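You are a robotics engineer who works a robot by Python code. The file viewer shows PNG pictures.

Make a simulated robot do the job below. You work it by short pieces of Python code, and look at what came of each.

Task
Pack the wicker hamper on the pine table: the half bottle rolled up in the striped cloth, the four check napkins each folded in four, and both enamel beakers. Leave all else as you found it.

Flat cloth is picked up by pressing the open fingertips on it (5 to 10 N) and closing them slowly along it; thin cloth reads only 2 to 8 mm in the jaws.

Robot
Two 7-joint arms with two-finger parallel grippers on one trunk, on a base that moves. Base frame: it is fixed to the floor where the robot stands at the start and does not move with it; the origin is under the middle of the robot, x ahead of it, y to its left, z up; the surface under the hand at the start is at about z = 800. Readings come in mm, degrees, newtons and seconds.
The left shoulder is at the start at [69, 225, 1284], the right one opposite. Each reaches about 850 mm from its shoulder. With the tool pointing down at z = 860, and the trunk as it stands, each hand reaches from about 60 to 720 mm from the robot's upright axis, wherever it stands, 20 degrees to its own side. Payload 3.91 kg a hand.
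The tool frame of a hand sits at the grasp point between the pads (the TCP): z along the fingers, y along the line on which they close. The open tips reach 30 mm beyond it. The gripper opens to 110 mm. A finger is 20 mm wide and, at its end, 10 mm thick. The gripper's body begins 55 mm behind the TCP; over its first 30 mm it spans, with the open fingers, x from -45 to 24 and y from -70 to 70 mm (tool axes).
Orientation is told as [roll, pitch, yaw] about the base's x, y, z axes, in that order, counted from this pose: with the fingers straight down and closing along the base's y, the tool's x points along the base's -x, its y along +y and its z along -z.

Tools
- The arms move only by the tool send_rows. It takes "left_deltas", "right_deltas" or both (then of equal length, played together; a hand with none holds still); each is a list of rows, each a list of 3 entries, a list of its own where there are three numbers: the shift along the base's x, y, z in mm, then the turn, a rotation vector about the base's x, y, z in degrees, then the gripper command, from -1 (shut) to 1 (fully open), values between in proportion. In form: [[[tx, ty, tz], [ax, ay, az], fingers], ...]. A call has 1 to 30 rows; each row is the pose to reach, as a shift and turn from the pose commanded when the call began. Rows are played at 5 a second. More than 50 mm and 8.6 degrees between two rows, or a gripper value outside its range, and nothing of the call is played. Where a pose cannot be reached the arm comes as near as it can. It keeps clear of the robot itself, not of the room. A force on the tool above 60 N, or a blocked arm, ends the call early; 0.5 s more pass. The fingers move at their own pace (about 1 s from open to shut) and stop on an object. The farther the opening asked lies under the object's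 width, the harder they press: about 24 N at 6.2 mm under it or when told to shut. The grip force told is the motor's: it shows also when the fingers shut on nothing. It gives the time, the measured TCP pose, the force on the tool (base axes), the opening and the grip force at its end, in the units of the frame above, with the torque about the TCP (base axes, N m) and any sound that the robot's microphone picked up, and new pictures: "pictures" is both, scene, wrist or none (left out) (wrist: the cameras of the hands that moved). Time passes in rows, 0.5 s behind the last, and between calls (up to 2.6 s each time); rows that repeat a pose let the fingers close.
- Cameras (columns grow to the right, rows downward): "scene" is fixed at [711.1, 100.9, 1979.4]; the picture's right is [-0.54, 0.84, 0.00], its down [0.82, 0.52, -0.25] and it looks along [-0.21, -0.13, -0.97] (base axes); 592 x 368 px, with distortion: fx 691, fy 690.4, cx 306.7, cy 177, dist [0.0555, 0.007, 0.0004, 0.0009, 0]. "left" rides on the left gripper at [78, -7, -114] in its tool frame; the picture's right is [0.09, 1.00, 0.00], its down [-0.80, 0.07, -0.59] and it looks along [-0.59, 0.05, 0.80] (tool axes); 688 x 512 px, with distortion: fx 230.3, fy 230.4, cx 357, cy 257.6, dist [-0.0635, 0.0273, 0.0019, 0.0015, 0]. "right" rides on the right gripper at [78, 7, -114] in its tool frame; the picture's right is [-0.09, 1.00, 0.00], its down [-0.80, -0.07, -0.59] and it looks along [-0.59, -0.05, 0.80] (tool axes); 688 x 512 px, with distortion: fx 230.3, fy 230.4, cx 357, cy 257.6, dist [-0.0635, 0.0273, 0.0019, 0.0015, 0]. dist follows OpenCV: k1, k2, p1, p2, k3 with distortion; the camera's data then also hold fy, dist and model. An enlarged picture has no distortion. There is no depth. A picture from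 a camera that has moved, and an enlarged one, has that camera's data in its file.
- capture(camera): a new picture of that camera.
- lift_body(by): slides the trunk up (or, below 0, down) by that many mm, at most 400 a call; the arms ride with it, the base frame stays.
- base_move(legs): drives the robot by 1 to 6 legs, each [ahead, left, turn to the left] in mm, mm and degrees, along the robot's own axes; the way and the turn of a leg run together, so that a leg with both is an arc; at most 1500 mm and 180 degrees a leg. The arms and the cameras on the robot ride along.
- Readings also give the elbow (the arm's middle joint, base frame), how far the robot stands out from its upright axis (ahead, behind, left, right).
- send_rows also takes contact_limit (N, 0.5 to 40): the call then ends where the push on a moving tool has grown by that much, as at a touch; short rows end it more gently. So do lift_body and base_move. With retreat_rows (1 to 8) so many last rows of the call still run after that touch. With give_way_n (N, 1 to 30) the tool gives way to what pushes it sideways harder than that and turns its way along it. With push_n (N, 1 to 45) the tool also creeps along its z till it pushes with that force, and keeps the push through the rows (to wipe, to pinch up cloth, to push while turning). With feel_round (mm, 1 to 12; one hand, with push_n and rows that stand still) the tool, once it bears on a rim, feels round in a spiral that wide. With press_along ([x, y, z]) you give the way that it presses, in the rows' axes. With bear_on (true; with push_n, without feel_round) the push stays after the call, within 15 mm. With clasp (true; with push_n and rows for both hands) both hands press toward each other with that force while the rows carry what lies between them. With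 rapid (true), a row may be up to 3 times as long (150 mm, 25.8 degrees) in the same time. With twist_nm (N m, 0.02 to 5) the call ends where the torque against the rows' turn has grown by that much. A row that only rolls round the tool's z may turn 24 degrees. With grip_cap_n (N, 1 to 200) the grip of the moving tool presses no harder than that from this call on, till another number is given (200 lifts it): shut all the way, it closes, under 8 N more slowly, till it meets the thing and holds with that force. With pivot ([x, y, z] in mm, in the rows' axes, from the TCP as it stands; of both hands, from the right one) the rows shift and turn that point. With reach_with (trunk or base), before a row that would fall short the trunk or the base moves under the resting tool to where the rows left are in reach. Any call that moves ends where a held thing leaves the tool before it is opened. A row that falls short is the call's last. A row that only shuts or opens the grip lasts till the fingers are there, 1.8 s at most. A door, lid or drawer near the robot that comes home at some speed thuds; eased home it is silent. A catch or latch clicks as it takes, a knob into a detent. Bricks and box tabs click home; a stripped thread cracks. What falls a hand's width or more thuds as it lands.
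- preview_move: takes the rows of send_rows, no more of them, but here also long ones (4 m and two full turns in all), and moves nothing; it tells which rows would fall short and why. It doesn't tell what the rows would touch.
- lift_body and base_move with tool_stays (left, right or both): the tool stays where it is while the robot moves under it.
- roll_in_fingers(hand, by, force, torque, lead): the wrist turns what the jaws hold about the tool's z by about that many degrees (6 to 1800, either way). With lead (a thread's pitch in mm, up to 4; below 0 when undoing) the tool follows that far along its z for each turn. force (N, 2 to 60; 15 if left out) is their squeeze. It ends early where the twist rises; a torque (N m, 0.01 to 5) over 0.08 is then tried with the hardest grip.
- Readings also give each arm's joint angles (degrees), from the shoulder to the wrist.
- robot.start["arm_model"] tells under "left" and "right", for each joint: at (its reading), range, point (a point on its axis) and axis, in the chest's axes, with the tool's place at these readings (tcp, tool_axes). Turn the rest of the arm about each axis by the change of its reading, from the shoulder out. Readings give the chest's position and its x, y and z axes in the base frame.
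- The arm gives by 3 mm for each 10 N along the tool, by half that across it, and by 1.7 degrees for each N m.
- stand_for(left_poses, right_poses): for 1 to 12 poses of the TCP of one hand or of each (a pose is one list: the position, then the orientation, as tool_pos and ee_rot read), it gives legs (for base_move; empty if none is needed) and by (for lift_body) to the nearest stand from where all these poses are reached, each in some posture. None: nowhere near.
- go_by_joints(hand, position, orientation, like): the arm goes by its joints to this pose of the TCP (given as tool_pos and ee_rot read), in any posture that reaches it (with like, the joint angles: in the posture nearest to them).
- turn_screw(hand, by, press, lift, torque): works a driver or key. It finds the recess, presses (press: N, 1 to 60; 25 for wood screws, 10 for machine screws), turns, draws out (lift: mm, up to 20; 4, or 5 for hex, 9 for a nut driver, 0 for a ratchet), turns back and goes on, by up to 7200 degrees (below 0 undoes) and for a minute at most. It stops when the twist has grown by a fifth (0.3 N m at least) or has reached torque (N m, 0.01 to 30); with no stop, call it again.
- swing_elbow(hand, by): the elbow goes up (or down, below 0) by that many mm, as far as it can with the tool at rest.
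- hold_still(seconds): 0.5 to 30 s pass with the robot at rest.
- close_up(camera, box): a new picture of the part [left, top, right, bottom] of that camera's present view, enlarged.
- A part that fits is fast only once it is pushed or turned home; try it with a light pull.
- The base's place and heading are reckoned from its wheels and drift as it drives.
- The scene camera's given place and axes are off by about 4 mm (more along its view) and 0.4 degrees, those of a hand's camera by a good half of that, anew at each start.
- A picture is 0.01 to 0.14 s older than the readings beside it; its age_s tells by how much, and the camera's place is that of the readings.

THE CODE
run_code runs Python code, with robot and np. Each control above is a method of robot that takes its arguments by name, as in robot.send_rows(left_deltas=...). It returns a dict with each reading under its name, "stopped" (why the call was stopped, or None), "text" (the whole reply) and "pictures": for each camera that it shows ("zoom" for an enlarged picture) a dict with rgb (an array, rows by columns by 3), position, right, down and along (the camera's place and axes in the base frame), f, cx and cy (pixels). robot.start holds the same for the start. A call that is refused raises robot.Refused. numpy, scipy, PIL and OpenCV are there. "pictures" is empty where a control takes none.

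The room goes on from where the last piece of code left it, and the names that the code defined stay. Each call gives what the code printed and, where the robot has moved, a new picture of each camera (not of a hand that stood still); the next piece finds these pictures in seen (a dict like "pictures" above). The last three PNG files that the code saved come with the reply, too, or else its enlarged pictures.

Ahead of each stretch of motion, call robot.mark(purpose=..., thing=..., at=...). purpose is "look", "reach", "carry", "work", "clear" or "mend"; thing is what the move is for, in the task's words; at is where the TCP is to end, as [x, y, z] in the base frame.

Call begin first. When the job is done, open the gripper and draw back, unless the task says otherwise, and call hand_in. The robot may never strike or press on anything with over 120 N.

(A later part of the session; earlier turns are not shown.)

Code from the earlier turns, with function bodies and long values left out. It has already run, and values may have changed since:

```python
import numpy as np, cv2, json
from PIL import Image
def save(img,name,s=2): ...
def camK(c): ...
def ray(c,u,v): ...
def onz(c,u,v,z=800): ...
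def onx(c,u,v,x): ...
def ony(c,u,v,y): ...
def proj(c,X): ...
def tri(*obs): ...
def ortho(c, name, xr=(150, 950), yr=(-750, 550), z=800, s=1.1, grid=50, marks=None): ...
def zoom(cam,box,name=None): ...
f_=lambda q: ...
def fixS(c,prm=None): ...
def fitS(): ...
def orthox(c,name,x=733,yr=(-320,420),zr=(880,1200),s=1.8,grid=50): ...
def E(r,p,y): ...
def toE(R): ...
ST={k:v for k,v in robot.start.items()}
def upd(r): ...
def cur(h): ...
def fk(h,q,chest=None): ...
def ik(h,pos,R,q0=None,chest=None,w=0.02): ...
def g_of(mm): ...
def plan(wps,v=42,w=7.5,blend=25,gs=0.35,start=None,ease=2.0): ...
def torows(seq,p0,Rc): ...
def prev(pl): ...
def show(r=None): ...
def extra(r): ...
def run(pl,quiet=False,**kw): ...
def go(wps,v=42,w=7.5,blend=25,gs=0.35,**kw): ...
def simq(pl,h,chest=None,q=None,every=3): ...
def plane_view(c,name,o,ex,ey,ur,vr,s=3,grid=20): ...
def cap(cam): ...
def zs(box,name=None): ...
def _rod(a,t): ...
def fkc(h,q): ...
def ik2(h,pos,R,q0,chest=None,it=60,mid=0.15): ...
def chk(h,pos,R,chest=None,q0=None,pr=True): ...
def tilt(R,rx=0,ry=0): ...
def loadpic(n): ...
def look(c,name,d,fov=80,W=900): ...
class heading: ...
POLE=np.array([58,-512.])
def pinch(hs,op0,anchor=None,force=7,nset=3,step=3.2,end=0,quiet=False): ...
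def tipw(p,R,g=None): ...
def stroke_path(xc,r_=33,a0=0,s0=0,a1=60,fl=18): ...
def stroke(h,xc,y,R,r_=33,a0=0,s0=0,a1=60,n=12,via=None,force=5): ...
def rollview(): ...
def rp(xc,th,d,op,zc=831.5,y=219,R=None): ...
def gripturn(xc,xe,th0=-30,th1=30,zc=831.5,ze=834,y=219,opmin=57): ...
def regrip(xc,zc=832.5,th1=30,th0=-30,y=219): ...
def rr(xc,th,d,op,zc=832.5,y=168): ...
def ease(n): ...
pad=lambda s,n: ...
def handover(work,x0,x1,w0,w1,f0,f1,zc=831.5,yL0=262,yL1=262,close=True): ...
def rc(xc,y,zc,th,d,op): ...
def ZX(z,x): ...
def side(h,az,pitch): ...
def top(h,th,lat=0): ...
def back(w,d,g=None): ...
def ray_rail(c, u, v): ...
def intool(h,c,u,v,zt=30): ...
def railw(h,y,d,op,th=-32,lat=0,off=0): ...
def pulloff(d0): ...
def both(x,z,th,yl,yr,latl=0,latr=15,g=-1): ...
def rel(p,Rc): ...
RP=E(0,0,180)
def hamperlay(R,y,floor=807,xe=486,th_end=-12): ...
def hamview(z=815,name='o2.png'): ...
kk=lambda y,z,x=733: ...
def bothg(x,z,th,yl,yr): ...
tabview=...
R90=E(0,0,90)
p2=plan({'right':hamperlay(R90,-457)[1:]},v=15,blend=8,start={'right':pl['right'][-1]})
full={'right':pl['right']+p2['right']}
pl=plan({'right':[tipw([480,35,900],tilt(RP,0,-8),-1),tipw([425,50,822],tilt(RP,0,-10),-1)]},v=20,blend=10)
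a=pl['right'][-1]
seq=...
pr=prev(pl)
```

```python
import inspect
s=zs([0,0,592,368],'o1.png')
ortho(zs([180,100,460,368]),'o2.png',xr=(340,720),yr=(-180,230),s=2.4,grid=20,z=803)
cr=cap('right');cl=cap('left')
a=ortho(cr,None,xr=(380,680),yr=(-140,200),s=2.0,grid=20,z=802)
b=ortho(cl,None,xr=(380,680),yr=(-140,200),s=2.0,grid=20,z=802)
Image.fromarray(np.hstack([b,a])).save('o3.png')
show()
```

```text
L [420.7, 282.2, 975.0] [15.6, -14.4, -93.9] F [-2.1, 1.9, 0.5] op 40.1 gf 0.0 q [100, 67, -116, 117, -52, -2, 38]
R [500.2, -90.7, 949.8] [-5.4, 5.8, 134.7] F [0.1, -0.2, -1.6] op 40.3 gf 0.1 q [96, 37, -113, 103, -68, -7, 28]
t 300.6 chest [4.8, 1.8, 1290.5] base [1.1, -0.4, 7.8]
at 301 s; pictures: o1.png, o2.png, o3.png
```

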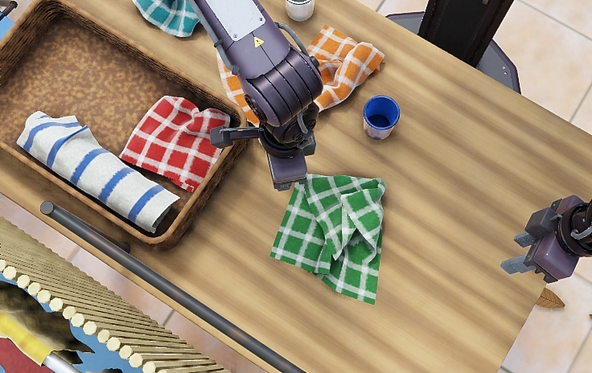

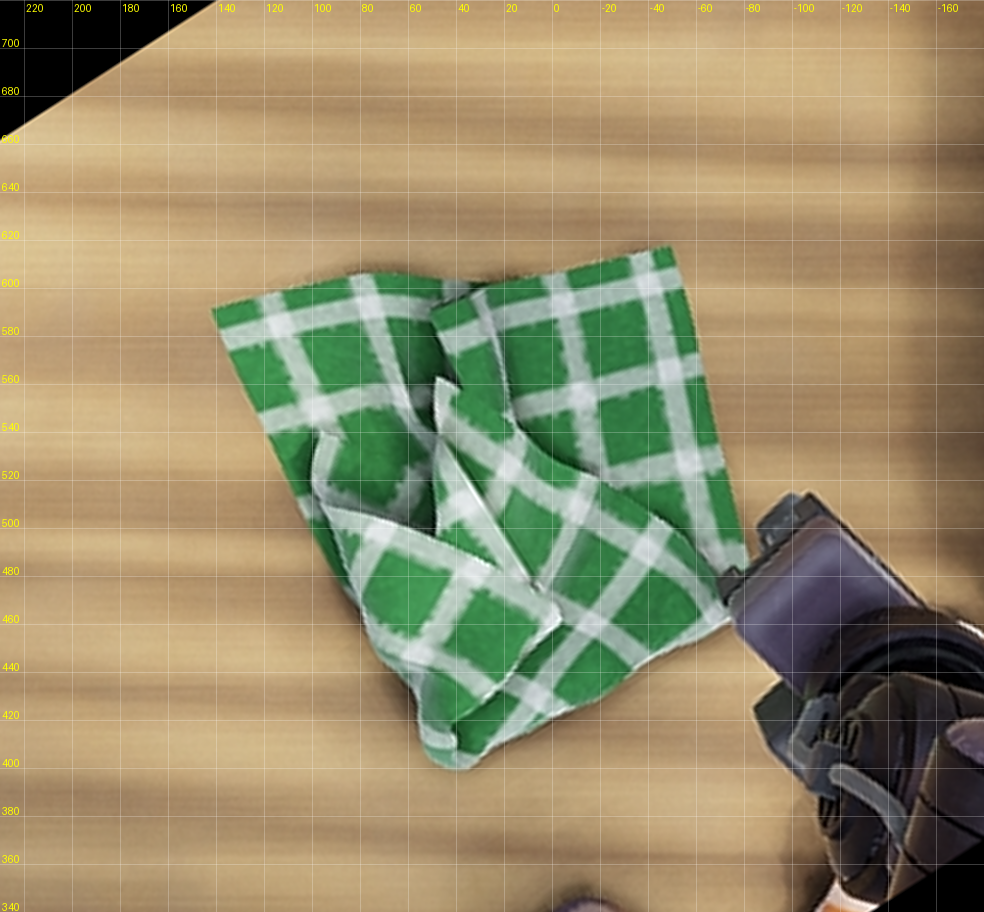

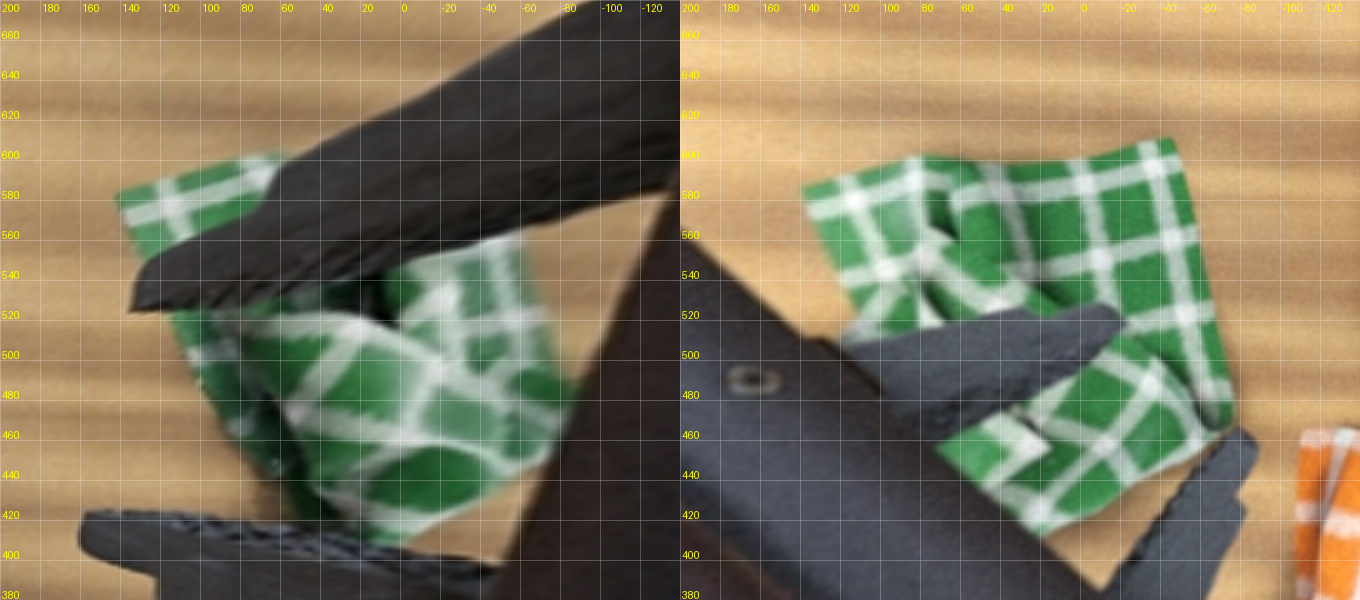

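```python
RLg=E(0,0,-72);RRg=E(0,0,102)
pL=np.array([566,115.5,835.]);pR=np.array([583,-39,835.])
pl=plan({'left':[(pL+[-4,10,55],RLg,g_of(42)),(pL,RLg,None)],'right':[(pR+[-4,-6,55],RRg,g_of(42)),(pR,RRg,None)]},v=36)
r=prev(pl)
print(len(pl['left']))
for x,z,th in [(630,1100,-20),(630,1085,-20),(455,915,-10),(620,808,0)]:
    l,rr=both(x,z,th,165,-75,0,0)
    chk('left',l[0],l[1],q0=ST['left_joint angles']);chk('right',rr[0],rr[1],q0=ST['right_joint angles'])
```

```text
every row is in reach
10
l [ 620.  165. 1128.] [ 20.   0. -90.] [ 113.   16. -111.   73.  -69.   10.   51.] err 0.0 0.0 margin 15 elbow [ 301.  339. 1396.]
r [ 620.  -75. 1128.] [-20.   0.  90.] [ 118.   29. -115.   87.  -71.    6.   65.] err 0.0 0.0 margin 13 elbow [ 360. -304. 1409.]
l [ 620.  165. 1113.] [ 20.   0. -90.] [ 111.   17. -110.   73.  -69.    8.   50.] err 0.0 0.0 margin 15 elbow [ 304.  341. 1386.]
r [ 620.  -75. 1113.] [-20.   0.  90.] [ 115.   29. -114.   87.  -71.    4.   65.] err 0.0 0.0 margin 13 elbow [ 364. -306. 1399.]
l [450. 165. 945.] [ 10.   0. -90.] [  93.   31. -110.  104.  -67.  -11.   64.] err 0.0 0.0 margin 17 elbow [ 285.  408. 1297.]
r [450. -75. 945.] [-10.   0.  90.] [  94.   37. -112.  113.  -69.  -14.   81.] err 0.0 0.0 margin 15 elbow [ 370. -342. 1301.]
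l [620. 165. 838.] [  0.   0. -90.] [  72.  -16. -146.    8.  -55.   45.   41.] err 8.7 1.8 margin 1 elbow [ 315.  179. 1184.]
r [620. -75. 838.] [ 0.  0. 90.] [  75.   11. -105.   38.  -68.    5.   38.] err 0.0 0.0 margin 16 elbow [ 390. -208. 1210.]
at 301 s; pictures: scene
```

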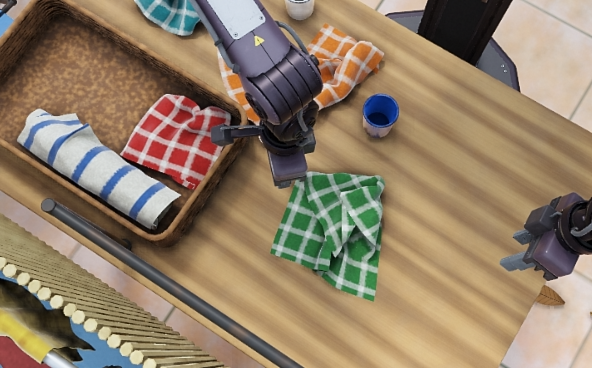

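```python
robot.mark(purpose='mend',thing='green check napkin, two free corners',at=pR.tolist())
r=run(pl)
cr=cap('right');cl=cap('left')
a=ortho(cr,None,xr=(500,660),yr=(-110,50),s=4.0,grid=20,z=801)
b=ortho(cl,None,xr=(490,650),yr=(30,190),s=4.0,grid=20,z=801)
Image.fromarray(np.hstack([b,a])).save('o3.png')
```

```text
>> left joints allow a turn about the tool's z of: [250.0, -230.0]
  >> right joints allow a turn about the tool's z of: [150.0, -230.0]
  >> stops so far: 1
L [565.7, 116.8, 834.9] [0.2, 0.1, -72.3] F [0.6, 0.5, 0.1] op 40.1 gf 0.0 q [78, -2, -117, 42, -63, 10, 60]
R [583.4, -38.2, 834.5] [-0.3, 0.0, 102.1] F [0.0, -0.4, 0.2] op 40.3 gf 0.1 q [78, 13, -111, 54, -64, 4, 40]
t 303.7 chest [6.6, 0.5, 1292.4] base [1.0, -0.4, 7.8]
at 304 s; pictures: scene, right, left, o3.png
```

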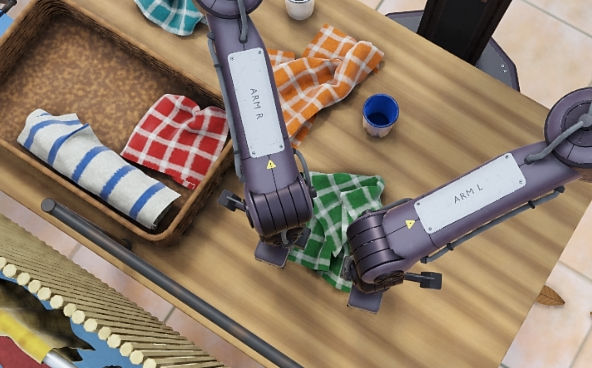

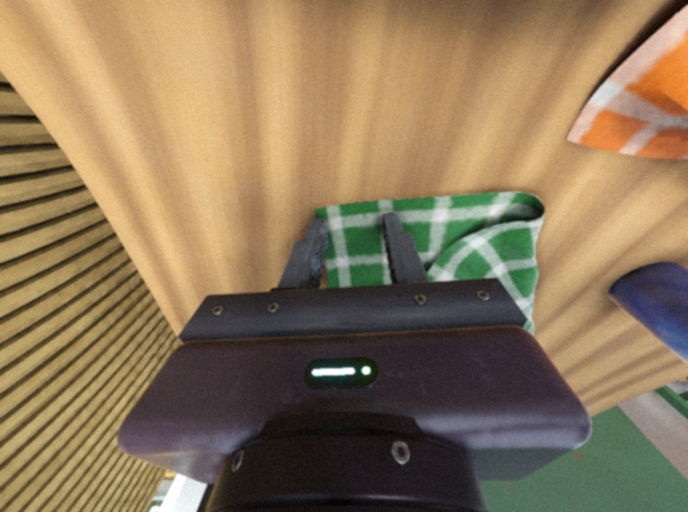

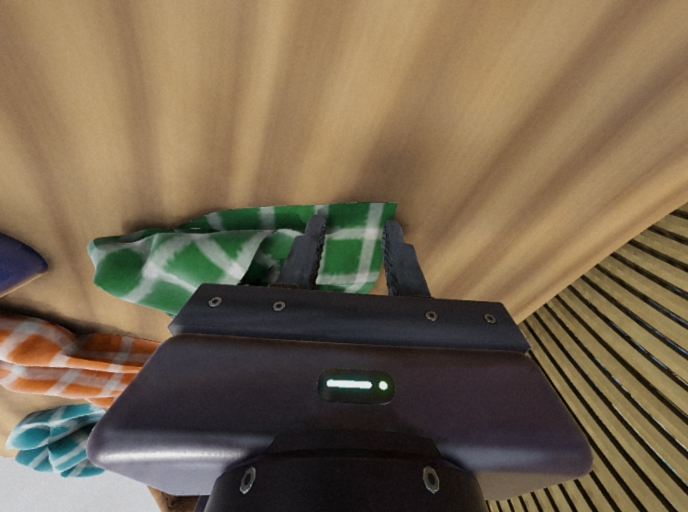

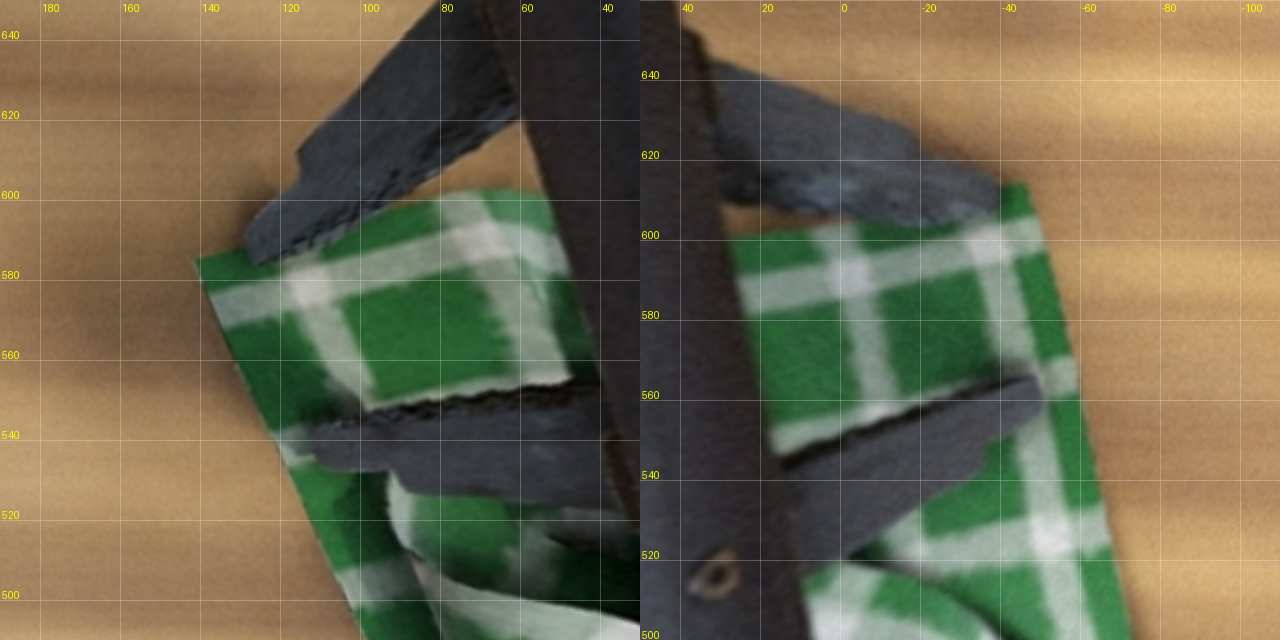

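```python
def pinch2(hs,op0,off=None,force=8,nset=3,step=5,quiet=False):
    n=int(np.ceil(op0/step));pl={}
    for h in hs:
        p,Rc=cur(h);p=p+(np.zeros(3) if not off or off.get(h) is None else np.array(off[h],float))
        seq=[(p,Rc,g_of(op0))]*nset
        for i in range(1,n+1): seq.append((p,Rc,g_of(max(0,op0-step*i))))
        seq+=[(p,Rc,-1)]*2
        pl[h]=seq
    return run(pl,push_n=force,quiet=quiet)
robot.mark(purpose='mend',thing='green check napkin, pinch two corners',at=[578,-39,831])
r=pinch2(['left','right'],41,{'left':[-5,-1,0],'right':[-5,-1,0]},nset=4)
cr=cap('right');cl=cap('left')
a=ortho(cr,None,xr=(500,660),yr=(-110,50),s=4.0,grid=20,z=801)
b=ortho(cl,None,xr=(490,650),yr=(30,190),s=4.0,grid=20,z=801)
Image.fromarray(np.hstack([b,a])).save('o3.png')
```

```text
>> left_mean force: [0.46, 1.79, 7.91]
  >> right_mean force: [0.01, -1.5, 7.88]
  >> left joints allow a turn about the tool's z of: [250.0, -230.0]
  >> right joints allow a turn about the tool's z of: [300.0, -230.0]
  >> stops so far: 1
L [560.7, 115.2, 830.6] [0.1, 0.2, -71.9] F [0.1, 2.2, 8.5] op 2.1 gf 24.0 q [78, -2, -116, 42, -63, 10, 60]
R [578.2, -38.6, 831.0] [-0.2, 0.0, 101.7] F [0.3, -1.5, 7.4] op 4.2 gf 2.7 q [77, 13, -110, 54, -64, 3, 40]
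t 316.9 chest [4.2, 0.1, 1292.5] base [1.0, -0.4, 7.8]
at 317 s; pictures: scene, right, left, o3.png
```

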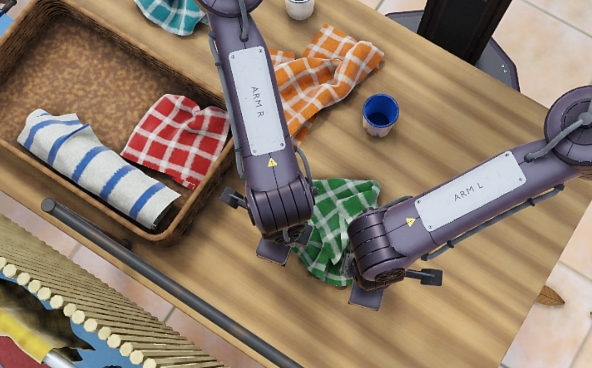

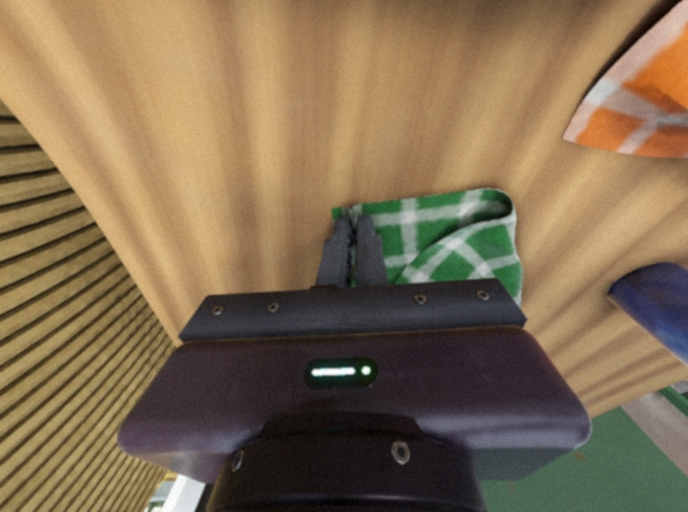

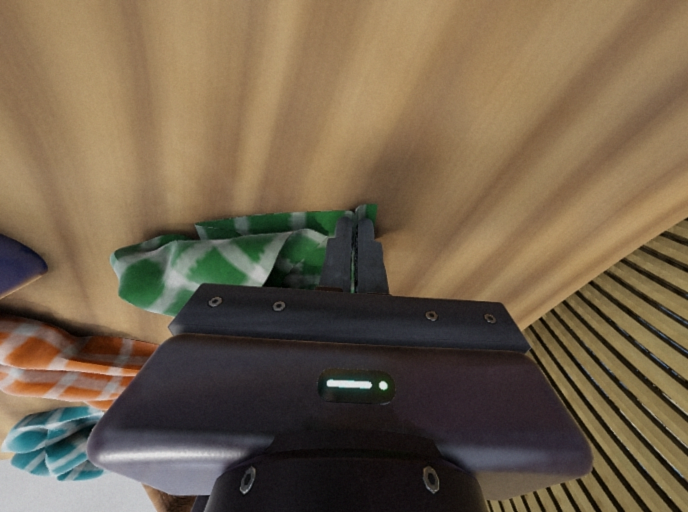

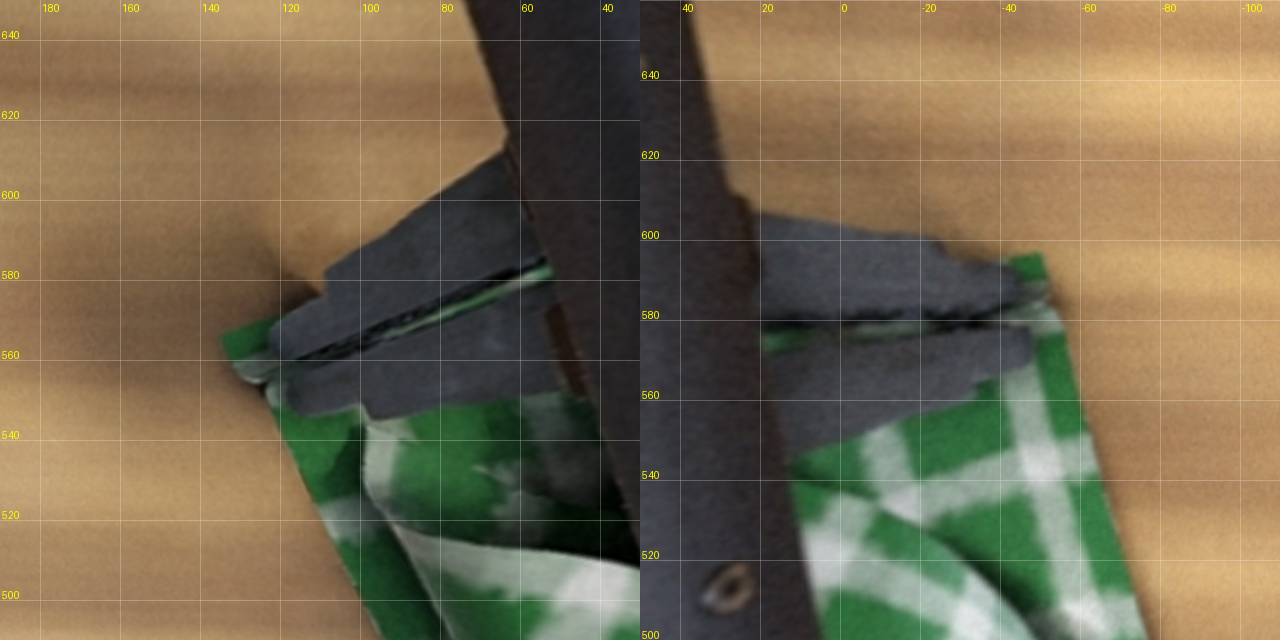

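```python
r=robot.capture(camera='right');print(r['text'][:600]);print([k for k in r])
```

```text
taken
['stopped', 'text', 'taken', 'pictures']
at 317 s; pictures: none, as the robot has not moved
```

```python
robot.mark(purpose='mend',thing='green check napkin, lift by two corners',at=[610,-75,1128])
pl=plan({'left':[([562,122,885],tilt(E(0,0,-78),0,-4),-1)],'right':[([578,-46,885],tilt(E(0,0,98),0,-4),-1)]},v=20)
for h in pl: pl[h]=[(cur(h)[0],cur(h)[1],-1)]+pl[h]
r=run(pl)
```

```text
>> left joints allow a turn about the tool's z of: [250.0, -130.0]
  >> right joints allow a turn about the tool's z of: [140.0, -240.0]
  >> stops so far: 1
L [561.9, 121.4, 881.4] [4.1, -0.9, -78.4] F [-1.3, 3.5, 0.1] op 2.1 gf 23.8 q [85, 7, -113, 60, -64, 4, 60]
R [577.8, -46.6, 881.2] [-3.9, 0.5, 98.2] F [0.6, -0.5, -0.6] op 2.1 gf 23.9 q [82, 20, -106, 68, -67, -3, 48]
t 319.1 chest [6.5, 0.4, 1292.4] base [1.0, -0.4, 7.8]
at 319 s; pictures: scene, right, left
```

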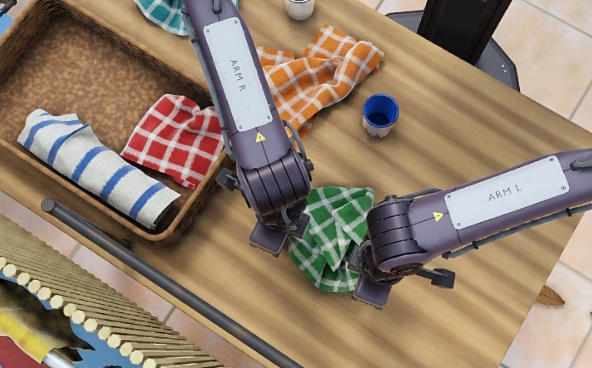

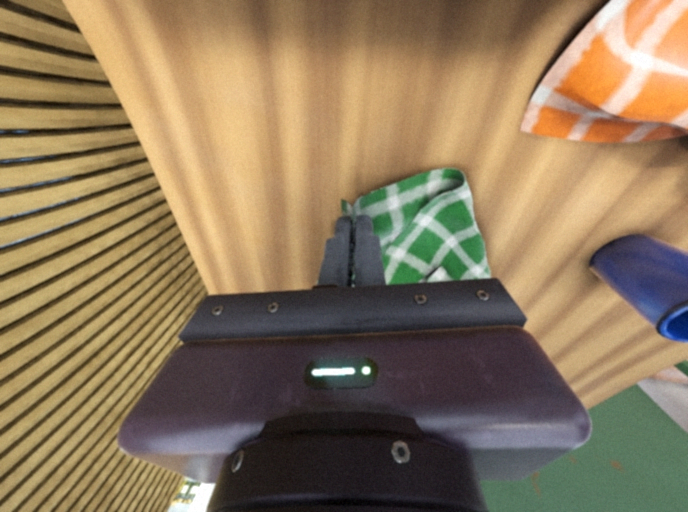

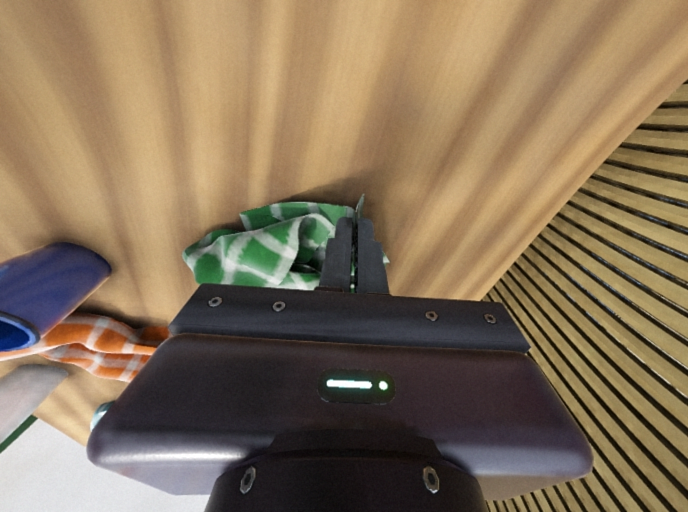

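```python
l1,r1=both(585,980,-10,152,-66,0,0)
l2,r2=both(615,1108,-16,162,-72,0,0)
r=go({'left':[l1,l2],'right':[r1,r2]},v=26)
s=zs([200,100,460,368],'o1.png')
```

```text
>> left joints allow a turn about the tool's z of: [240.0, -120.0]
  >> right joints allow a turn about the tool's z of: [110.0, -250.0]
  >> stops so far: 1
L [607.0, 162.1, 1137.0] [15.8, -0.2, -89.9] F [-1.6, 1.5, -1.1] op 2.1 gf 23.8 q [114, 16, -111, 74, -73, 14, 50]
R [606.2, -71.8, 1136.2] [-15.8, 0.3, 90.0] F [-0.4, 0.8, -1.6] op 2.1 gf 24.1 q [120, 27, -117, 88, -73, 12, 67]
t 322.0 chest [6.2, 0.5, 1293.5] base [1.0, -0.4, 7.8]
at 322 s; pictures: scene, right, left, o1.png
```

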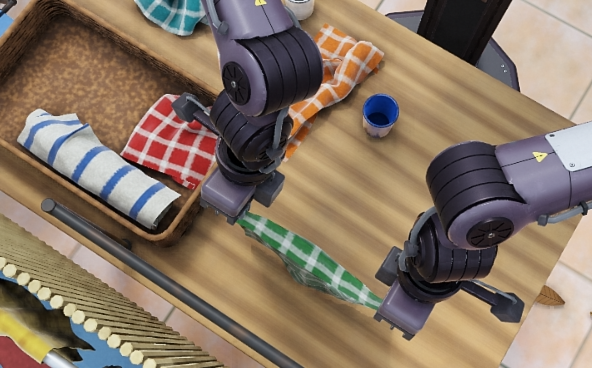

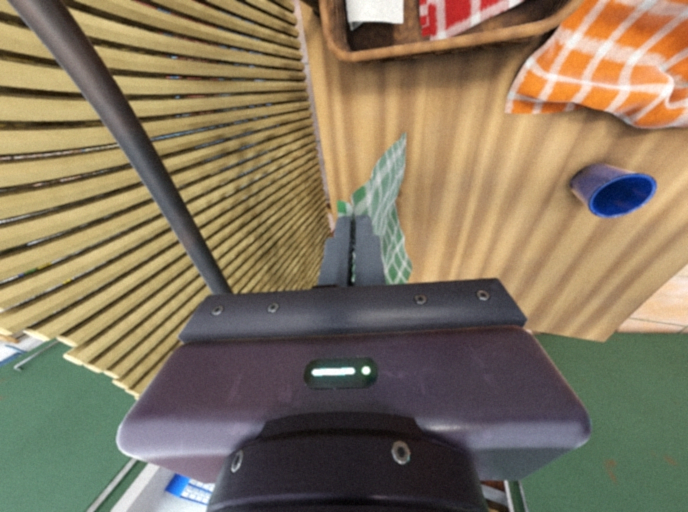

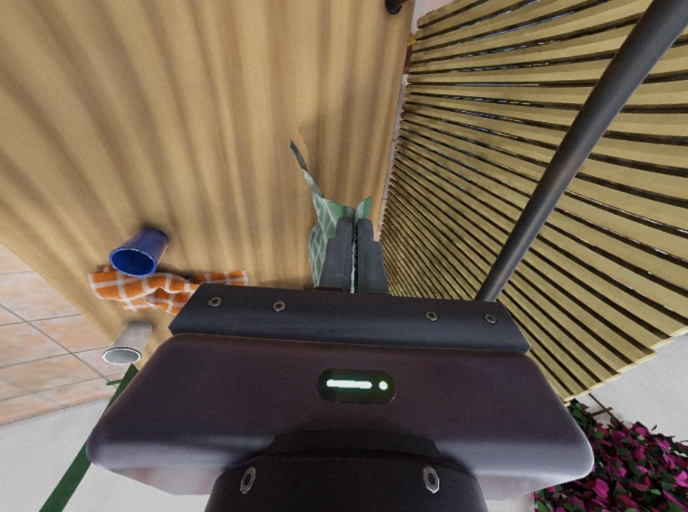

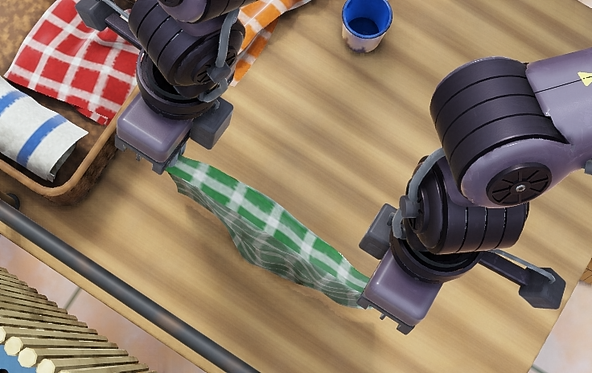

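```python
cr=cap('right');cl=cap('left')
zr=zoom('right',[330,110,450,290],'o1.png');zl=zoom('left',[260,110,390,290],'o2.png')
for z in (800,810,820,830,850):
    print(z,onz(cr,405,133,z).round(0),onz(cl,291,141,z).round(0))
ortho(zs([220,170,420,330]),'o3.png',xr=(520,700),yr=(-140,230),s=2.6,grid=20,z=815)
```

```text
800 [614. -87. 800.] [583. 159. 800.]
810 [613. -88. 810.] [582. 161. 810.]
820 [612. -90. 820.] [582. 163. 820.]
830 [611. -91. 830.] [582. 165. 830.]
850 [609. -94. 850.] [581. 168. 850.]
at 325 s; pictures: o1.png, o2.png, o3.png
```

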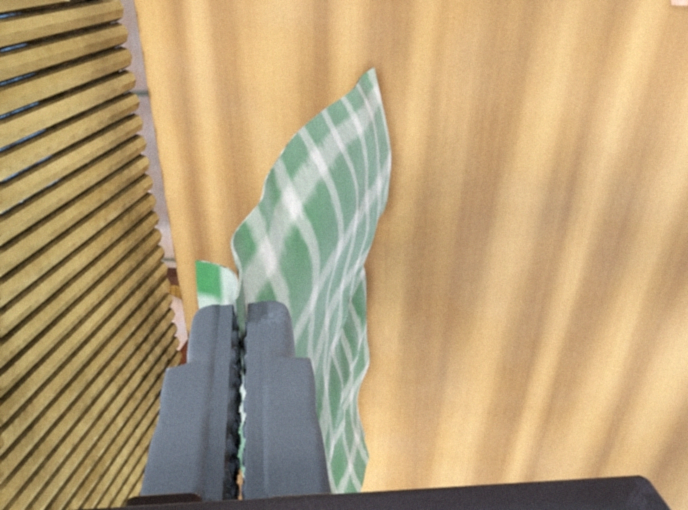

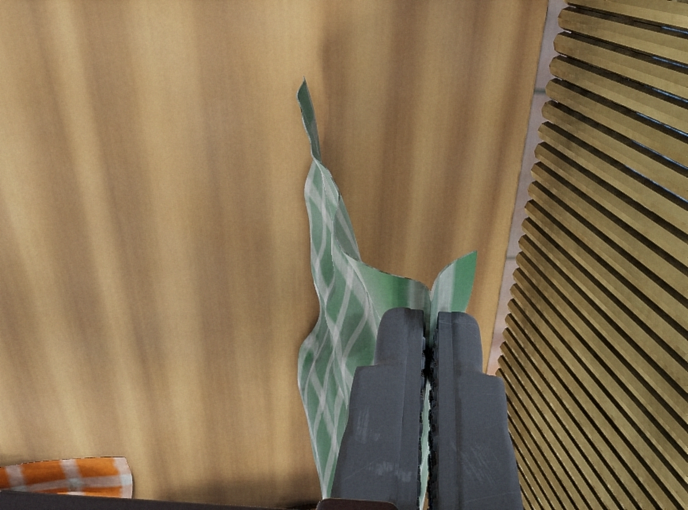

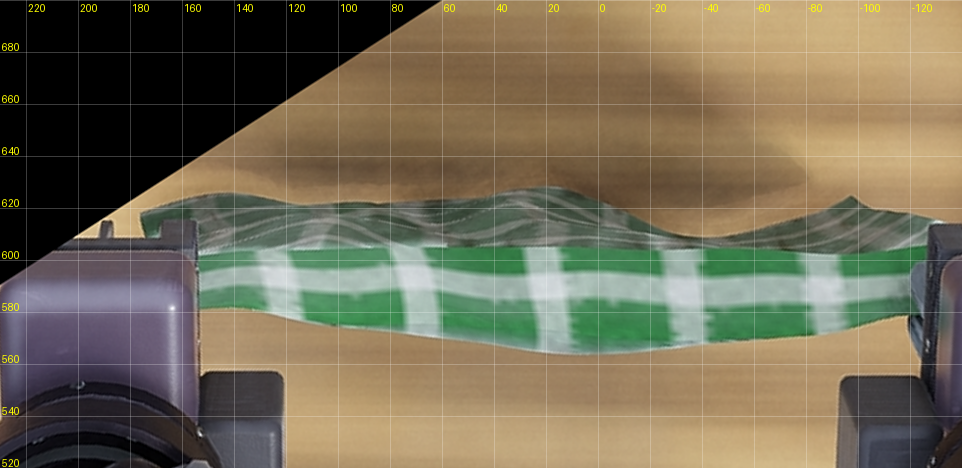

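```python
s=zs([220,170,420,330])
def uvw(c,X): return proj(c,np.array([X],float))[0]
u=uvw(s,[624,-97,815]);print(tri((s,*u),(zr,373,68)))
u=uvw(s,[618,176,815]);print(tri((s,*u),(zl,303,80)))
for z in (800,820,840): print(onz(zr,373,68,z).round(0),onz(zl,303,80,z).round(0))
cl=cap('left');Image.fromarray(cl['rgb']).save('o1.png')
```

```text
(array([621.46431182, -93.27742925, 824.93335001]), [3.9, 3.9])
(array([615.57313875, 173.28314305, 820.56044503]), [3.7, 3.7])
[621. -88. 800.] [615. 168. 800.]
[619. -91. 820.] [613. 171. 820.]
[616. -93. 840.] [611. 174. 840.]
at 325 s; pictures: o1.png
```

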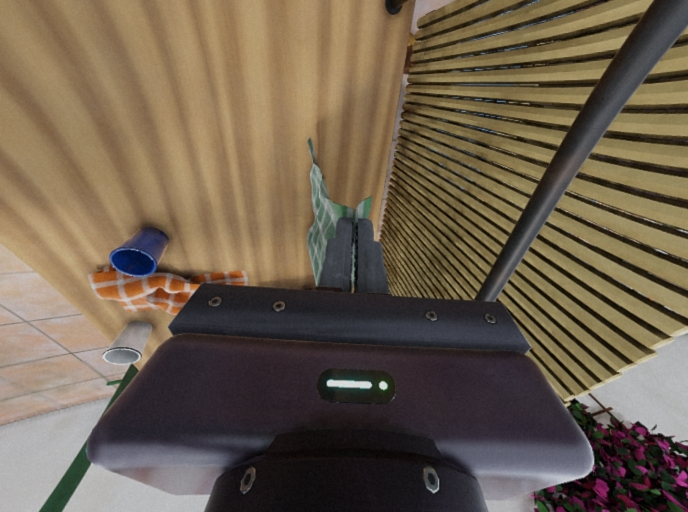

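```python
robot.mark(purpose='work',thing='green check napkin, first fold',at=[535,-72,855])
yl,yr=162,-72
W=[both(x,z,th,yl,yr,0,0) for x,z,th in [(610,1090,-15),(582,1064,-13),(500,985,-8),(412,898,-4),(470,878,-2),(535,828,0)]]
pl=plan({'left':[w[0] for w in W],'right':[w[1] for w in W]},v=19,blend=10)
print(len(pl['left']));r=prev(pl)
if 'every row' in r['text']:
    r=run(pl)
    tabview()
```

```text
25
every row is in reach
  >> left joints allow a turn about the tool's z of: [240.0, -140.0]
  >> right joints allow a turn about the tool's z of: [120.0, -250.0]
  >> stops so far: 1
L [534.5, 161.8, 858.0] [0.1, 0.2, -90.1] F [-2.6, 2.0, -0.8] op 2.1 gf 24.1 q [86, 11, -120, 64, -60, 9, 49]
R [534.3, -71.8, 858.2] [-0.5, -0.1, 89.8] F [0.5, -0.7, -0.3] op 2.1 gf 24.1 q [90, 22, -125, 79, -55, 5, 67]
t 330.5 chest [6.2, 0.5, 1296.6] base [1.1, -0.4, 7.8]
at 331 s; pictures: scene, right, left, o2.png
```

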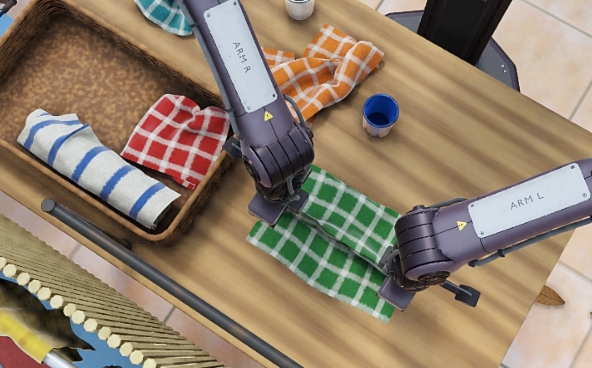

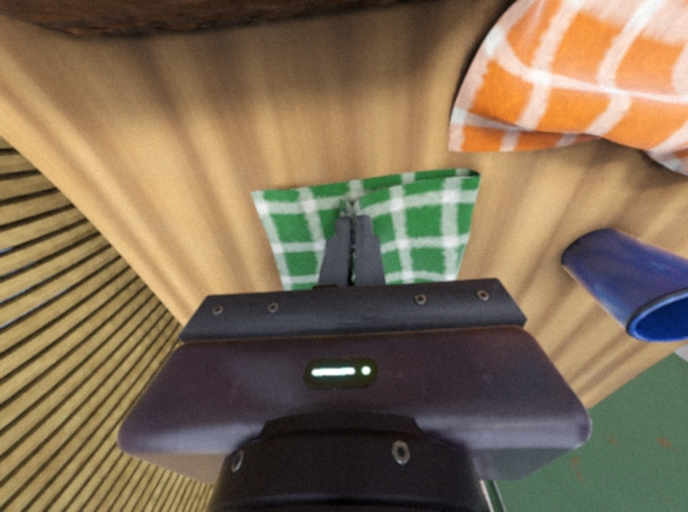

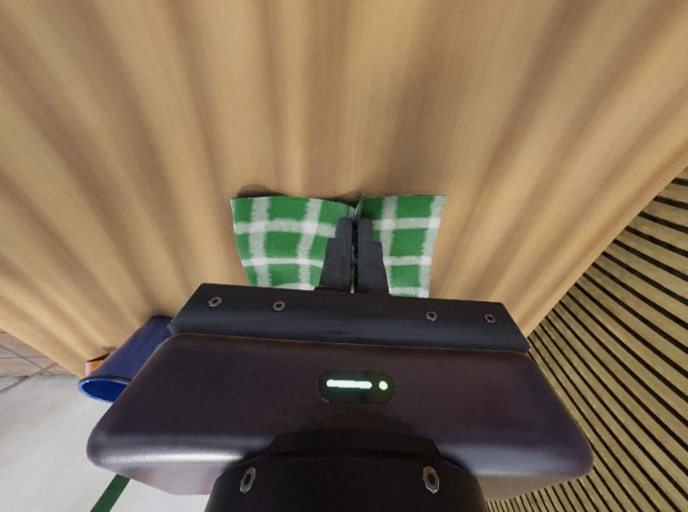

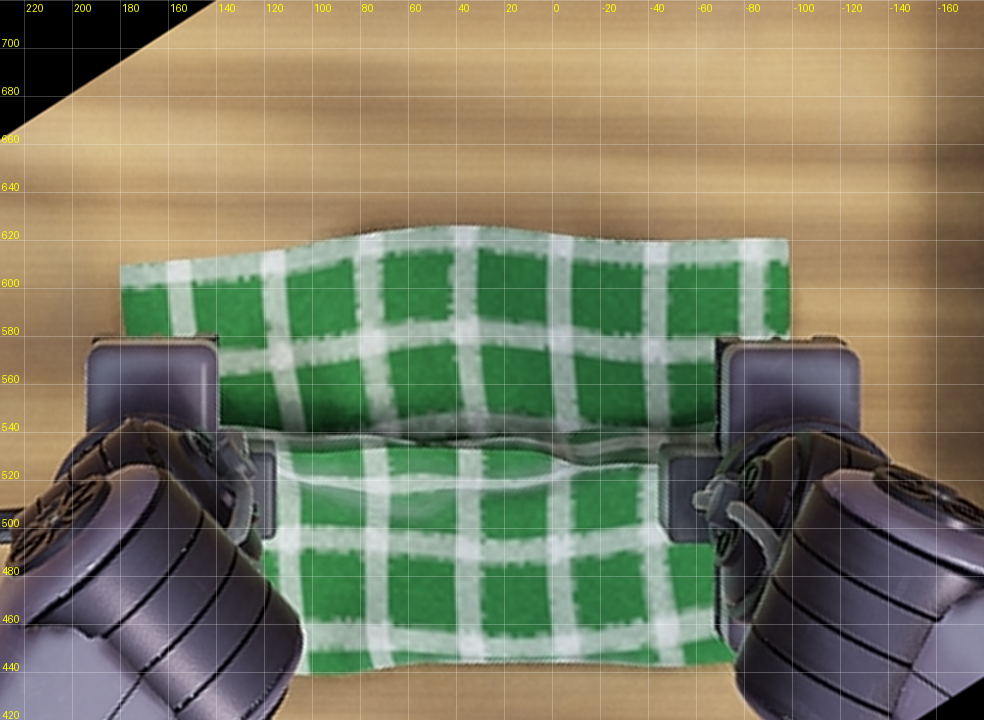

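```python
RLv=top('left',0,0);RRv=top('right',0,0)
pl=plan({'left':[tipw([562,162,817],RLv,-1),tipw([556,162,804],RLv,-1)],'right':[tipw([573,-79,817],RRv,-1),tipw([567,-79,804],RRv,-1)]},v=10,blend=3)
r=run(pl)
def unpinch(hs,dirs,op=42,force=4,step=7):
    pl={}
    for h in hs:
        p,Rc=cur(h);a=np.array(dirs[h],float);seq=[(p,Rc,-1)]*2
        for o in np.arange(step,op+.1,step): seq.append((p+a*(o-2)/2,Rc,g_of(o)))
        seq+=[seq[-1]]
        pl[h]=seq
    return run(pl,push_n=force)
cr=cap('right');cl=cap('left')
a=ortho(cr,None,xr=(500,660),yr=(-150,10),s=4.0,grid=20,z=801)
b=ortho(cl,None,xr=(490,650),yr=(70,230),s=4.0,grid=20,z=801)
Image.fromarray(np.hstack([b,a])).save('o3.png')
```

```text
>> left joints allow a turn about the tool's z of: [230.0, -290.0]
  >> right joints allow a turn about the tool's z of: [130.0, -240.0]
  >> stops so far: 1
L [556.2, 162.4, 833.6] [0.1, 0.1, -90.1] F [0.2, -0.5, 0.7] op 2.1 gf 23.3 q [82, 6, -122, 52, -58, 12, 45]
R [568.1, -79.0, 834.5] [0.3, -0.4, 90.3] F [0.8, 0.6, 0.7] op 2.2 gf 24.0 q [85, 19, -124, 66, -55, 10, 60]
t 333.6 chest [6.6, 0.3, 1293.1] base [1.1, -0.4, 7.8]
at 334 s; pictures: scene, right, left, o3.png
```

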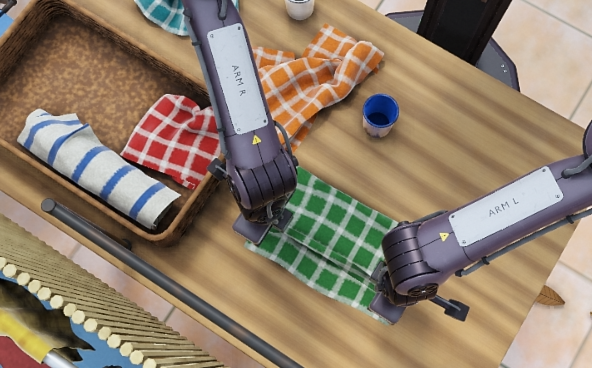

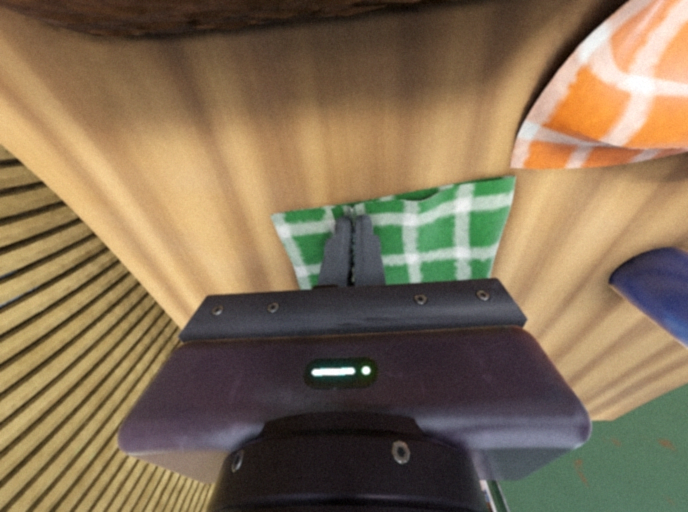

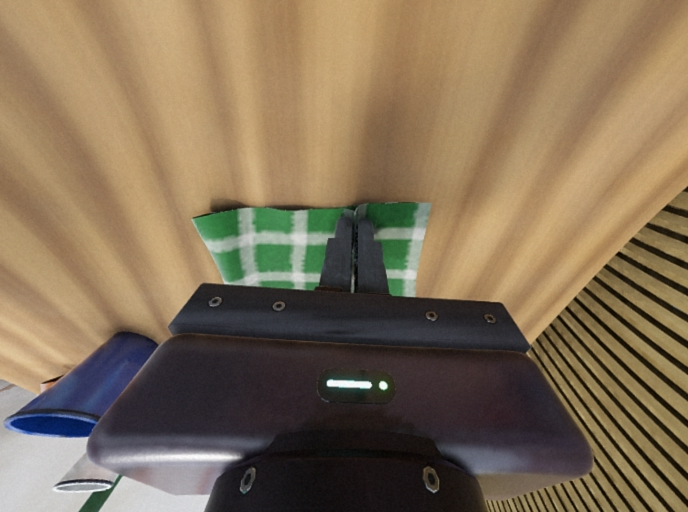

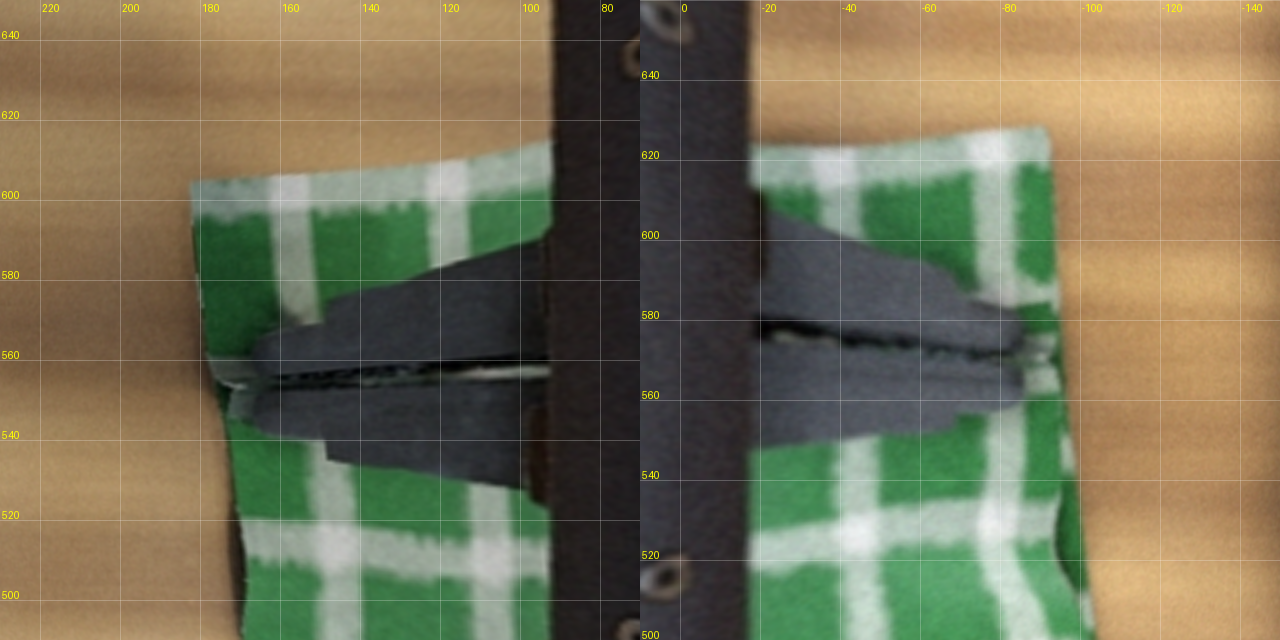

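```python
robot.mark(purpose='clear',thing='green check napkin',at=[587,-79,900])
r=unpinch(['left','right'],{'left':[1,0,0],'right':[1,0,0]})
pl_,pr_=cur('left')[0],cur('right')[0]
r=go({'left':[(pl_+[0,1,25],RLv,g_of(42)),(pl_+[-25,50,100],top('left',-5,8),None)],'right':[(pr_+[0,-1,25],RRv,g_of(42)),(pr_+[-30,-10,100],E(0,0,112),g_of(55))]},v=30,blend=10)
tabview()
```

```text
>> left joints allow a turn about the tool's z of: [230.0, -280.0]
  >> right joints allow a turn about the tool's z of: [140.0, -240.0]
  >> stops so far: 1
L [576.9, 162.7, 832.0] [-0.2, 0.1, -89.7] F [-0.5, 0.0, 0.4] op 42.2 gf 0.1 q [80, 0, -124, 42, -59, 17, 42]
R [588.1, -79.3, 833.4] [0.3, -0.4, 90.3] F [-0.8, -0.5, -1.1] op 42.0 gf 0.0 q [84, 16, -125, 60, -55, 13, 57]
t 335.8 chest [6.9, 0.5, 1293.1] base [1.1, -0.4, 7.8]
  >> left joints allow a turn about the tool's z of: [230.0, -140.0]
  >> right joints allow a turn about the tool's z of: [140.0, -220.0]
  >> stops so far: 1
L [550.5, 212.8, 933.3] [5.3, -8.0, -90.9] F [-0.1, 1.1, 0.5] op 42.2 gf 0.1 q [93, 28, -114, 77, -59, 10, 43]
R [558.1, -88.7, 933.7] [-0.1, 0.5, 111.7] F [0.9, 0.1, -0.8] op 56.0 gf 0.0 q [100, 25, -126, 83, -60, 12, 44]
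t 337.7 chest [6.5, 0.9, 1293.2] base [1.1, -0.5, 7.8]
at 338 s; pictures: scene, right, left, o2.png
```

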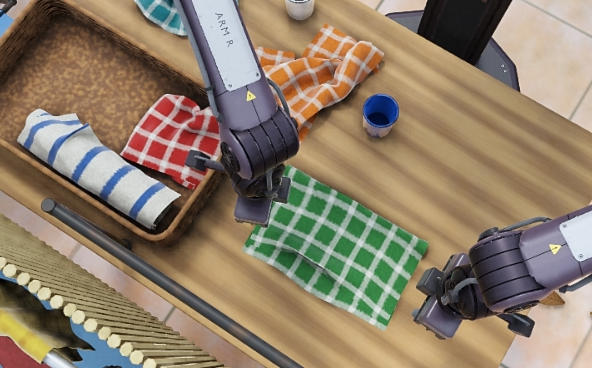

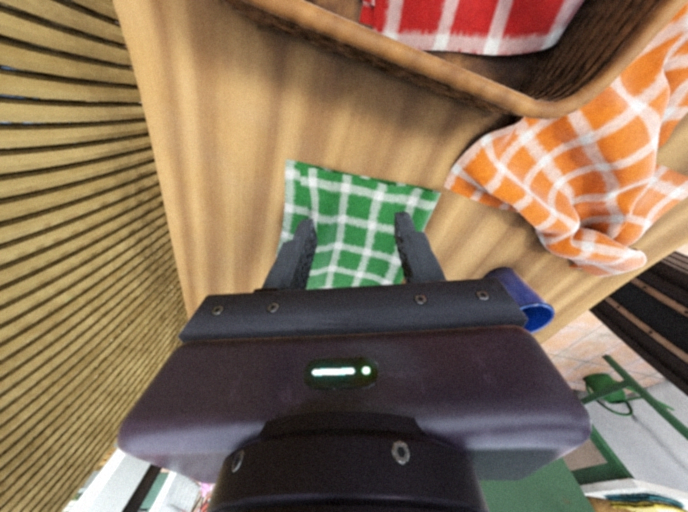

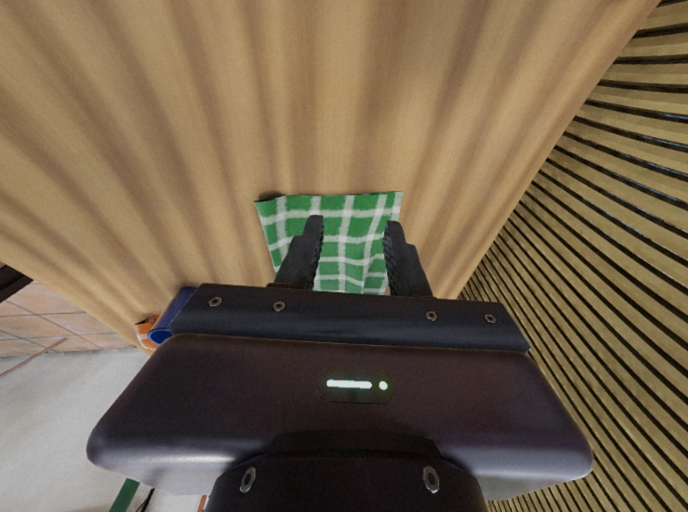

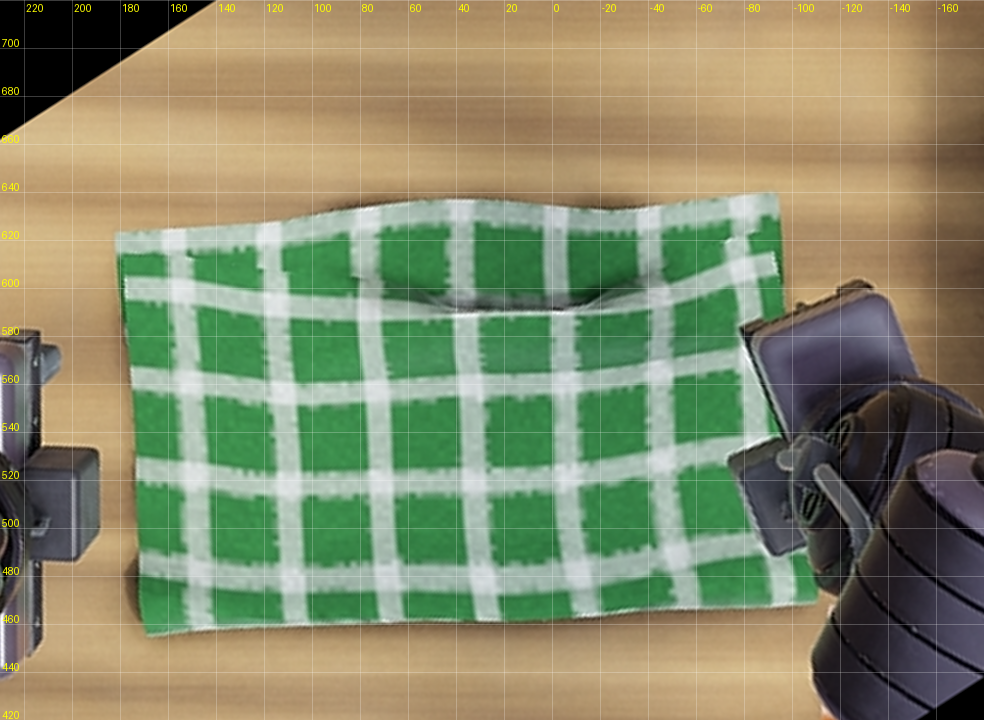

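```python
zoom('left',[230,160,430,310],'o1.png')
ortho(zs([0,0,592,368]),'o2.png',xr=(100,800),yr=(-700,400),s=1.0,grid=50,z=803)
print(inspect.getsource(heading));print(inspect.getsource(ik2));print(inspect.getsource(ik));print(POLE)
print(ST['text'][-1800:])
```

```text
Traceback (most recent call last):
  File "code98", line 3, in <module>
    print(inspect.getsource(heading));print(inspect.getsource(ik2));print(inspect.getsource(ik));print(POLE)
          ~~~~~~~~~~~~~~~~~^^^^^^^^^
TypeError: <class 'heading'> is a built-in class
at 338 s; pictures: o1.png, o2.png
```

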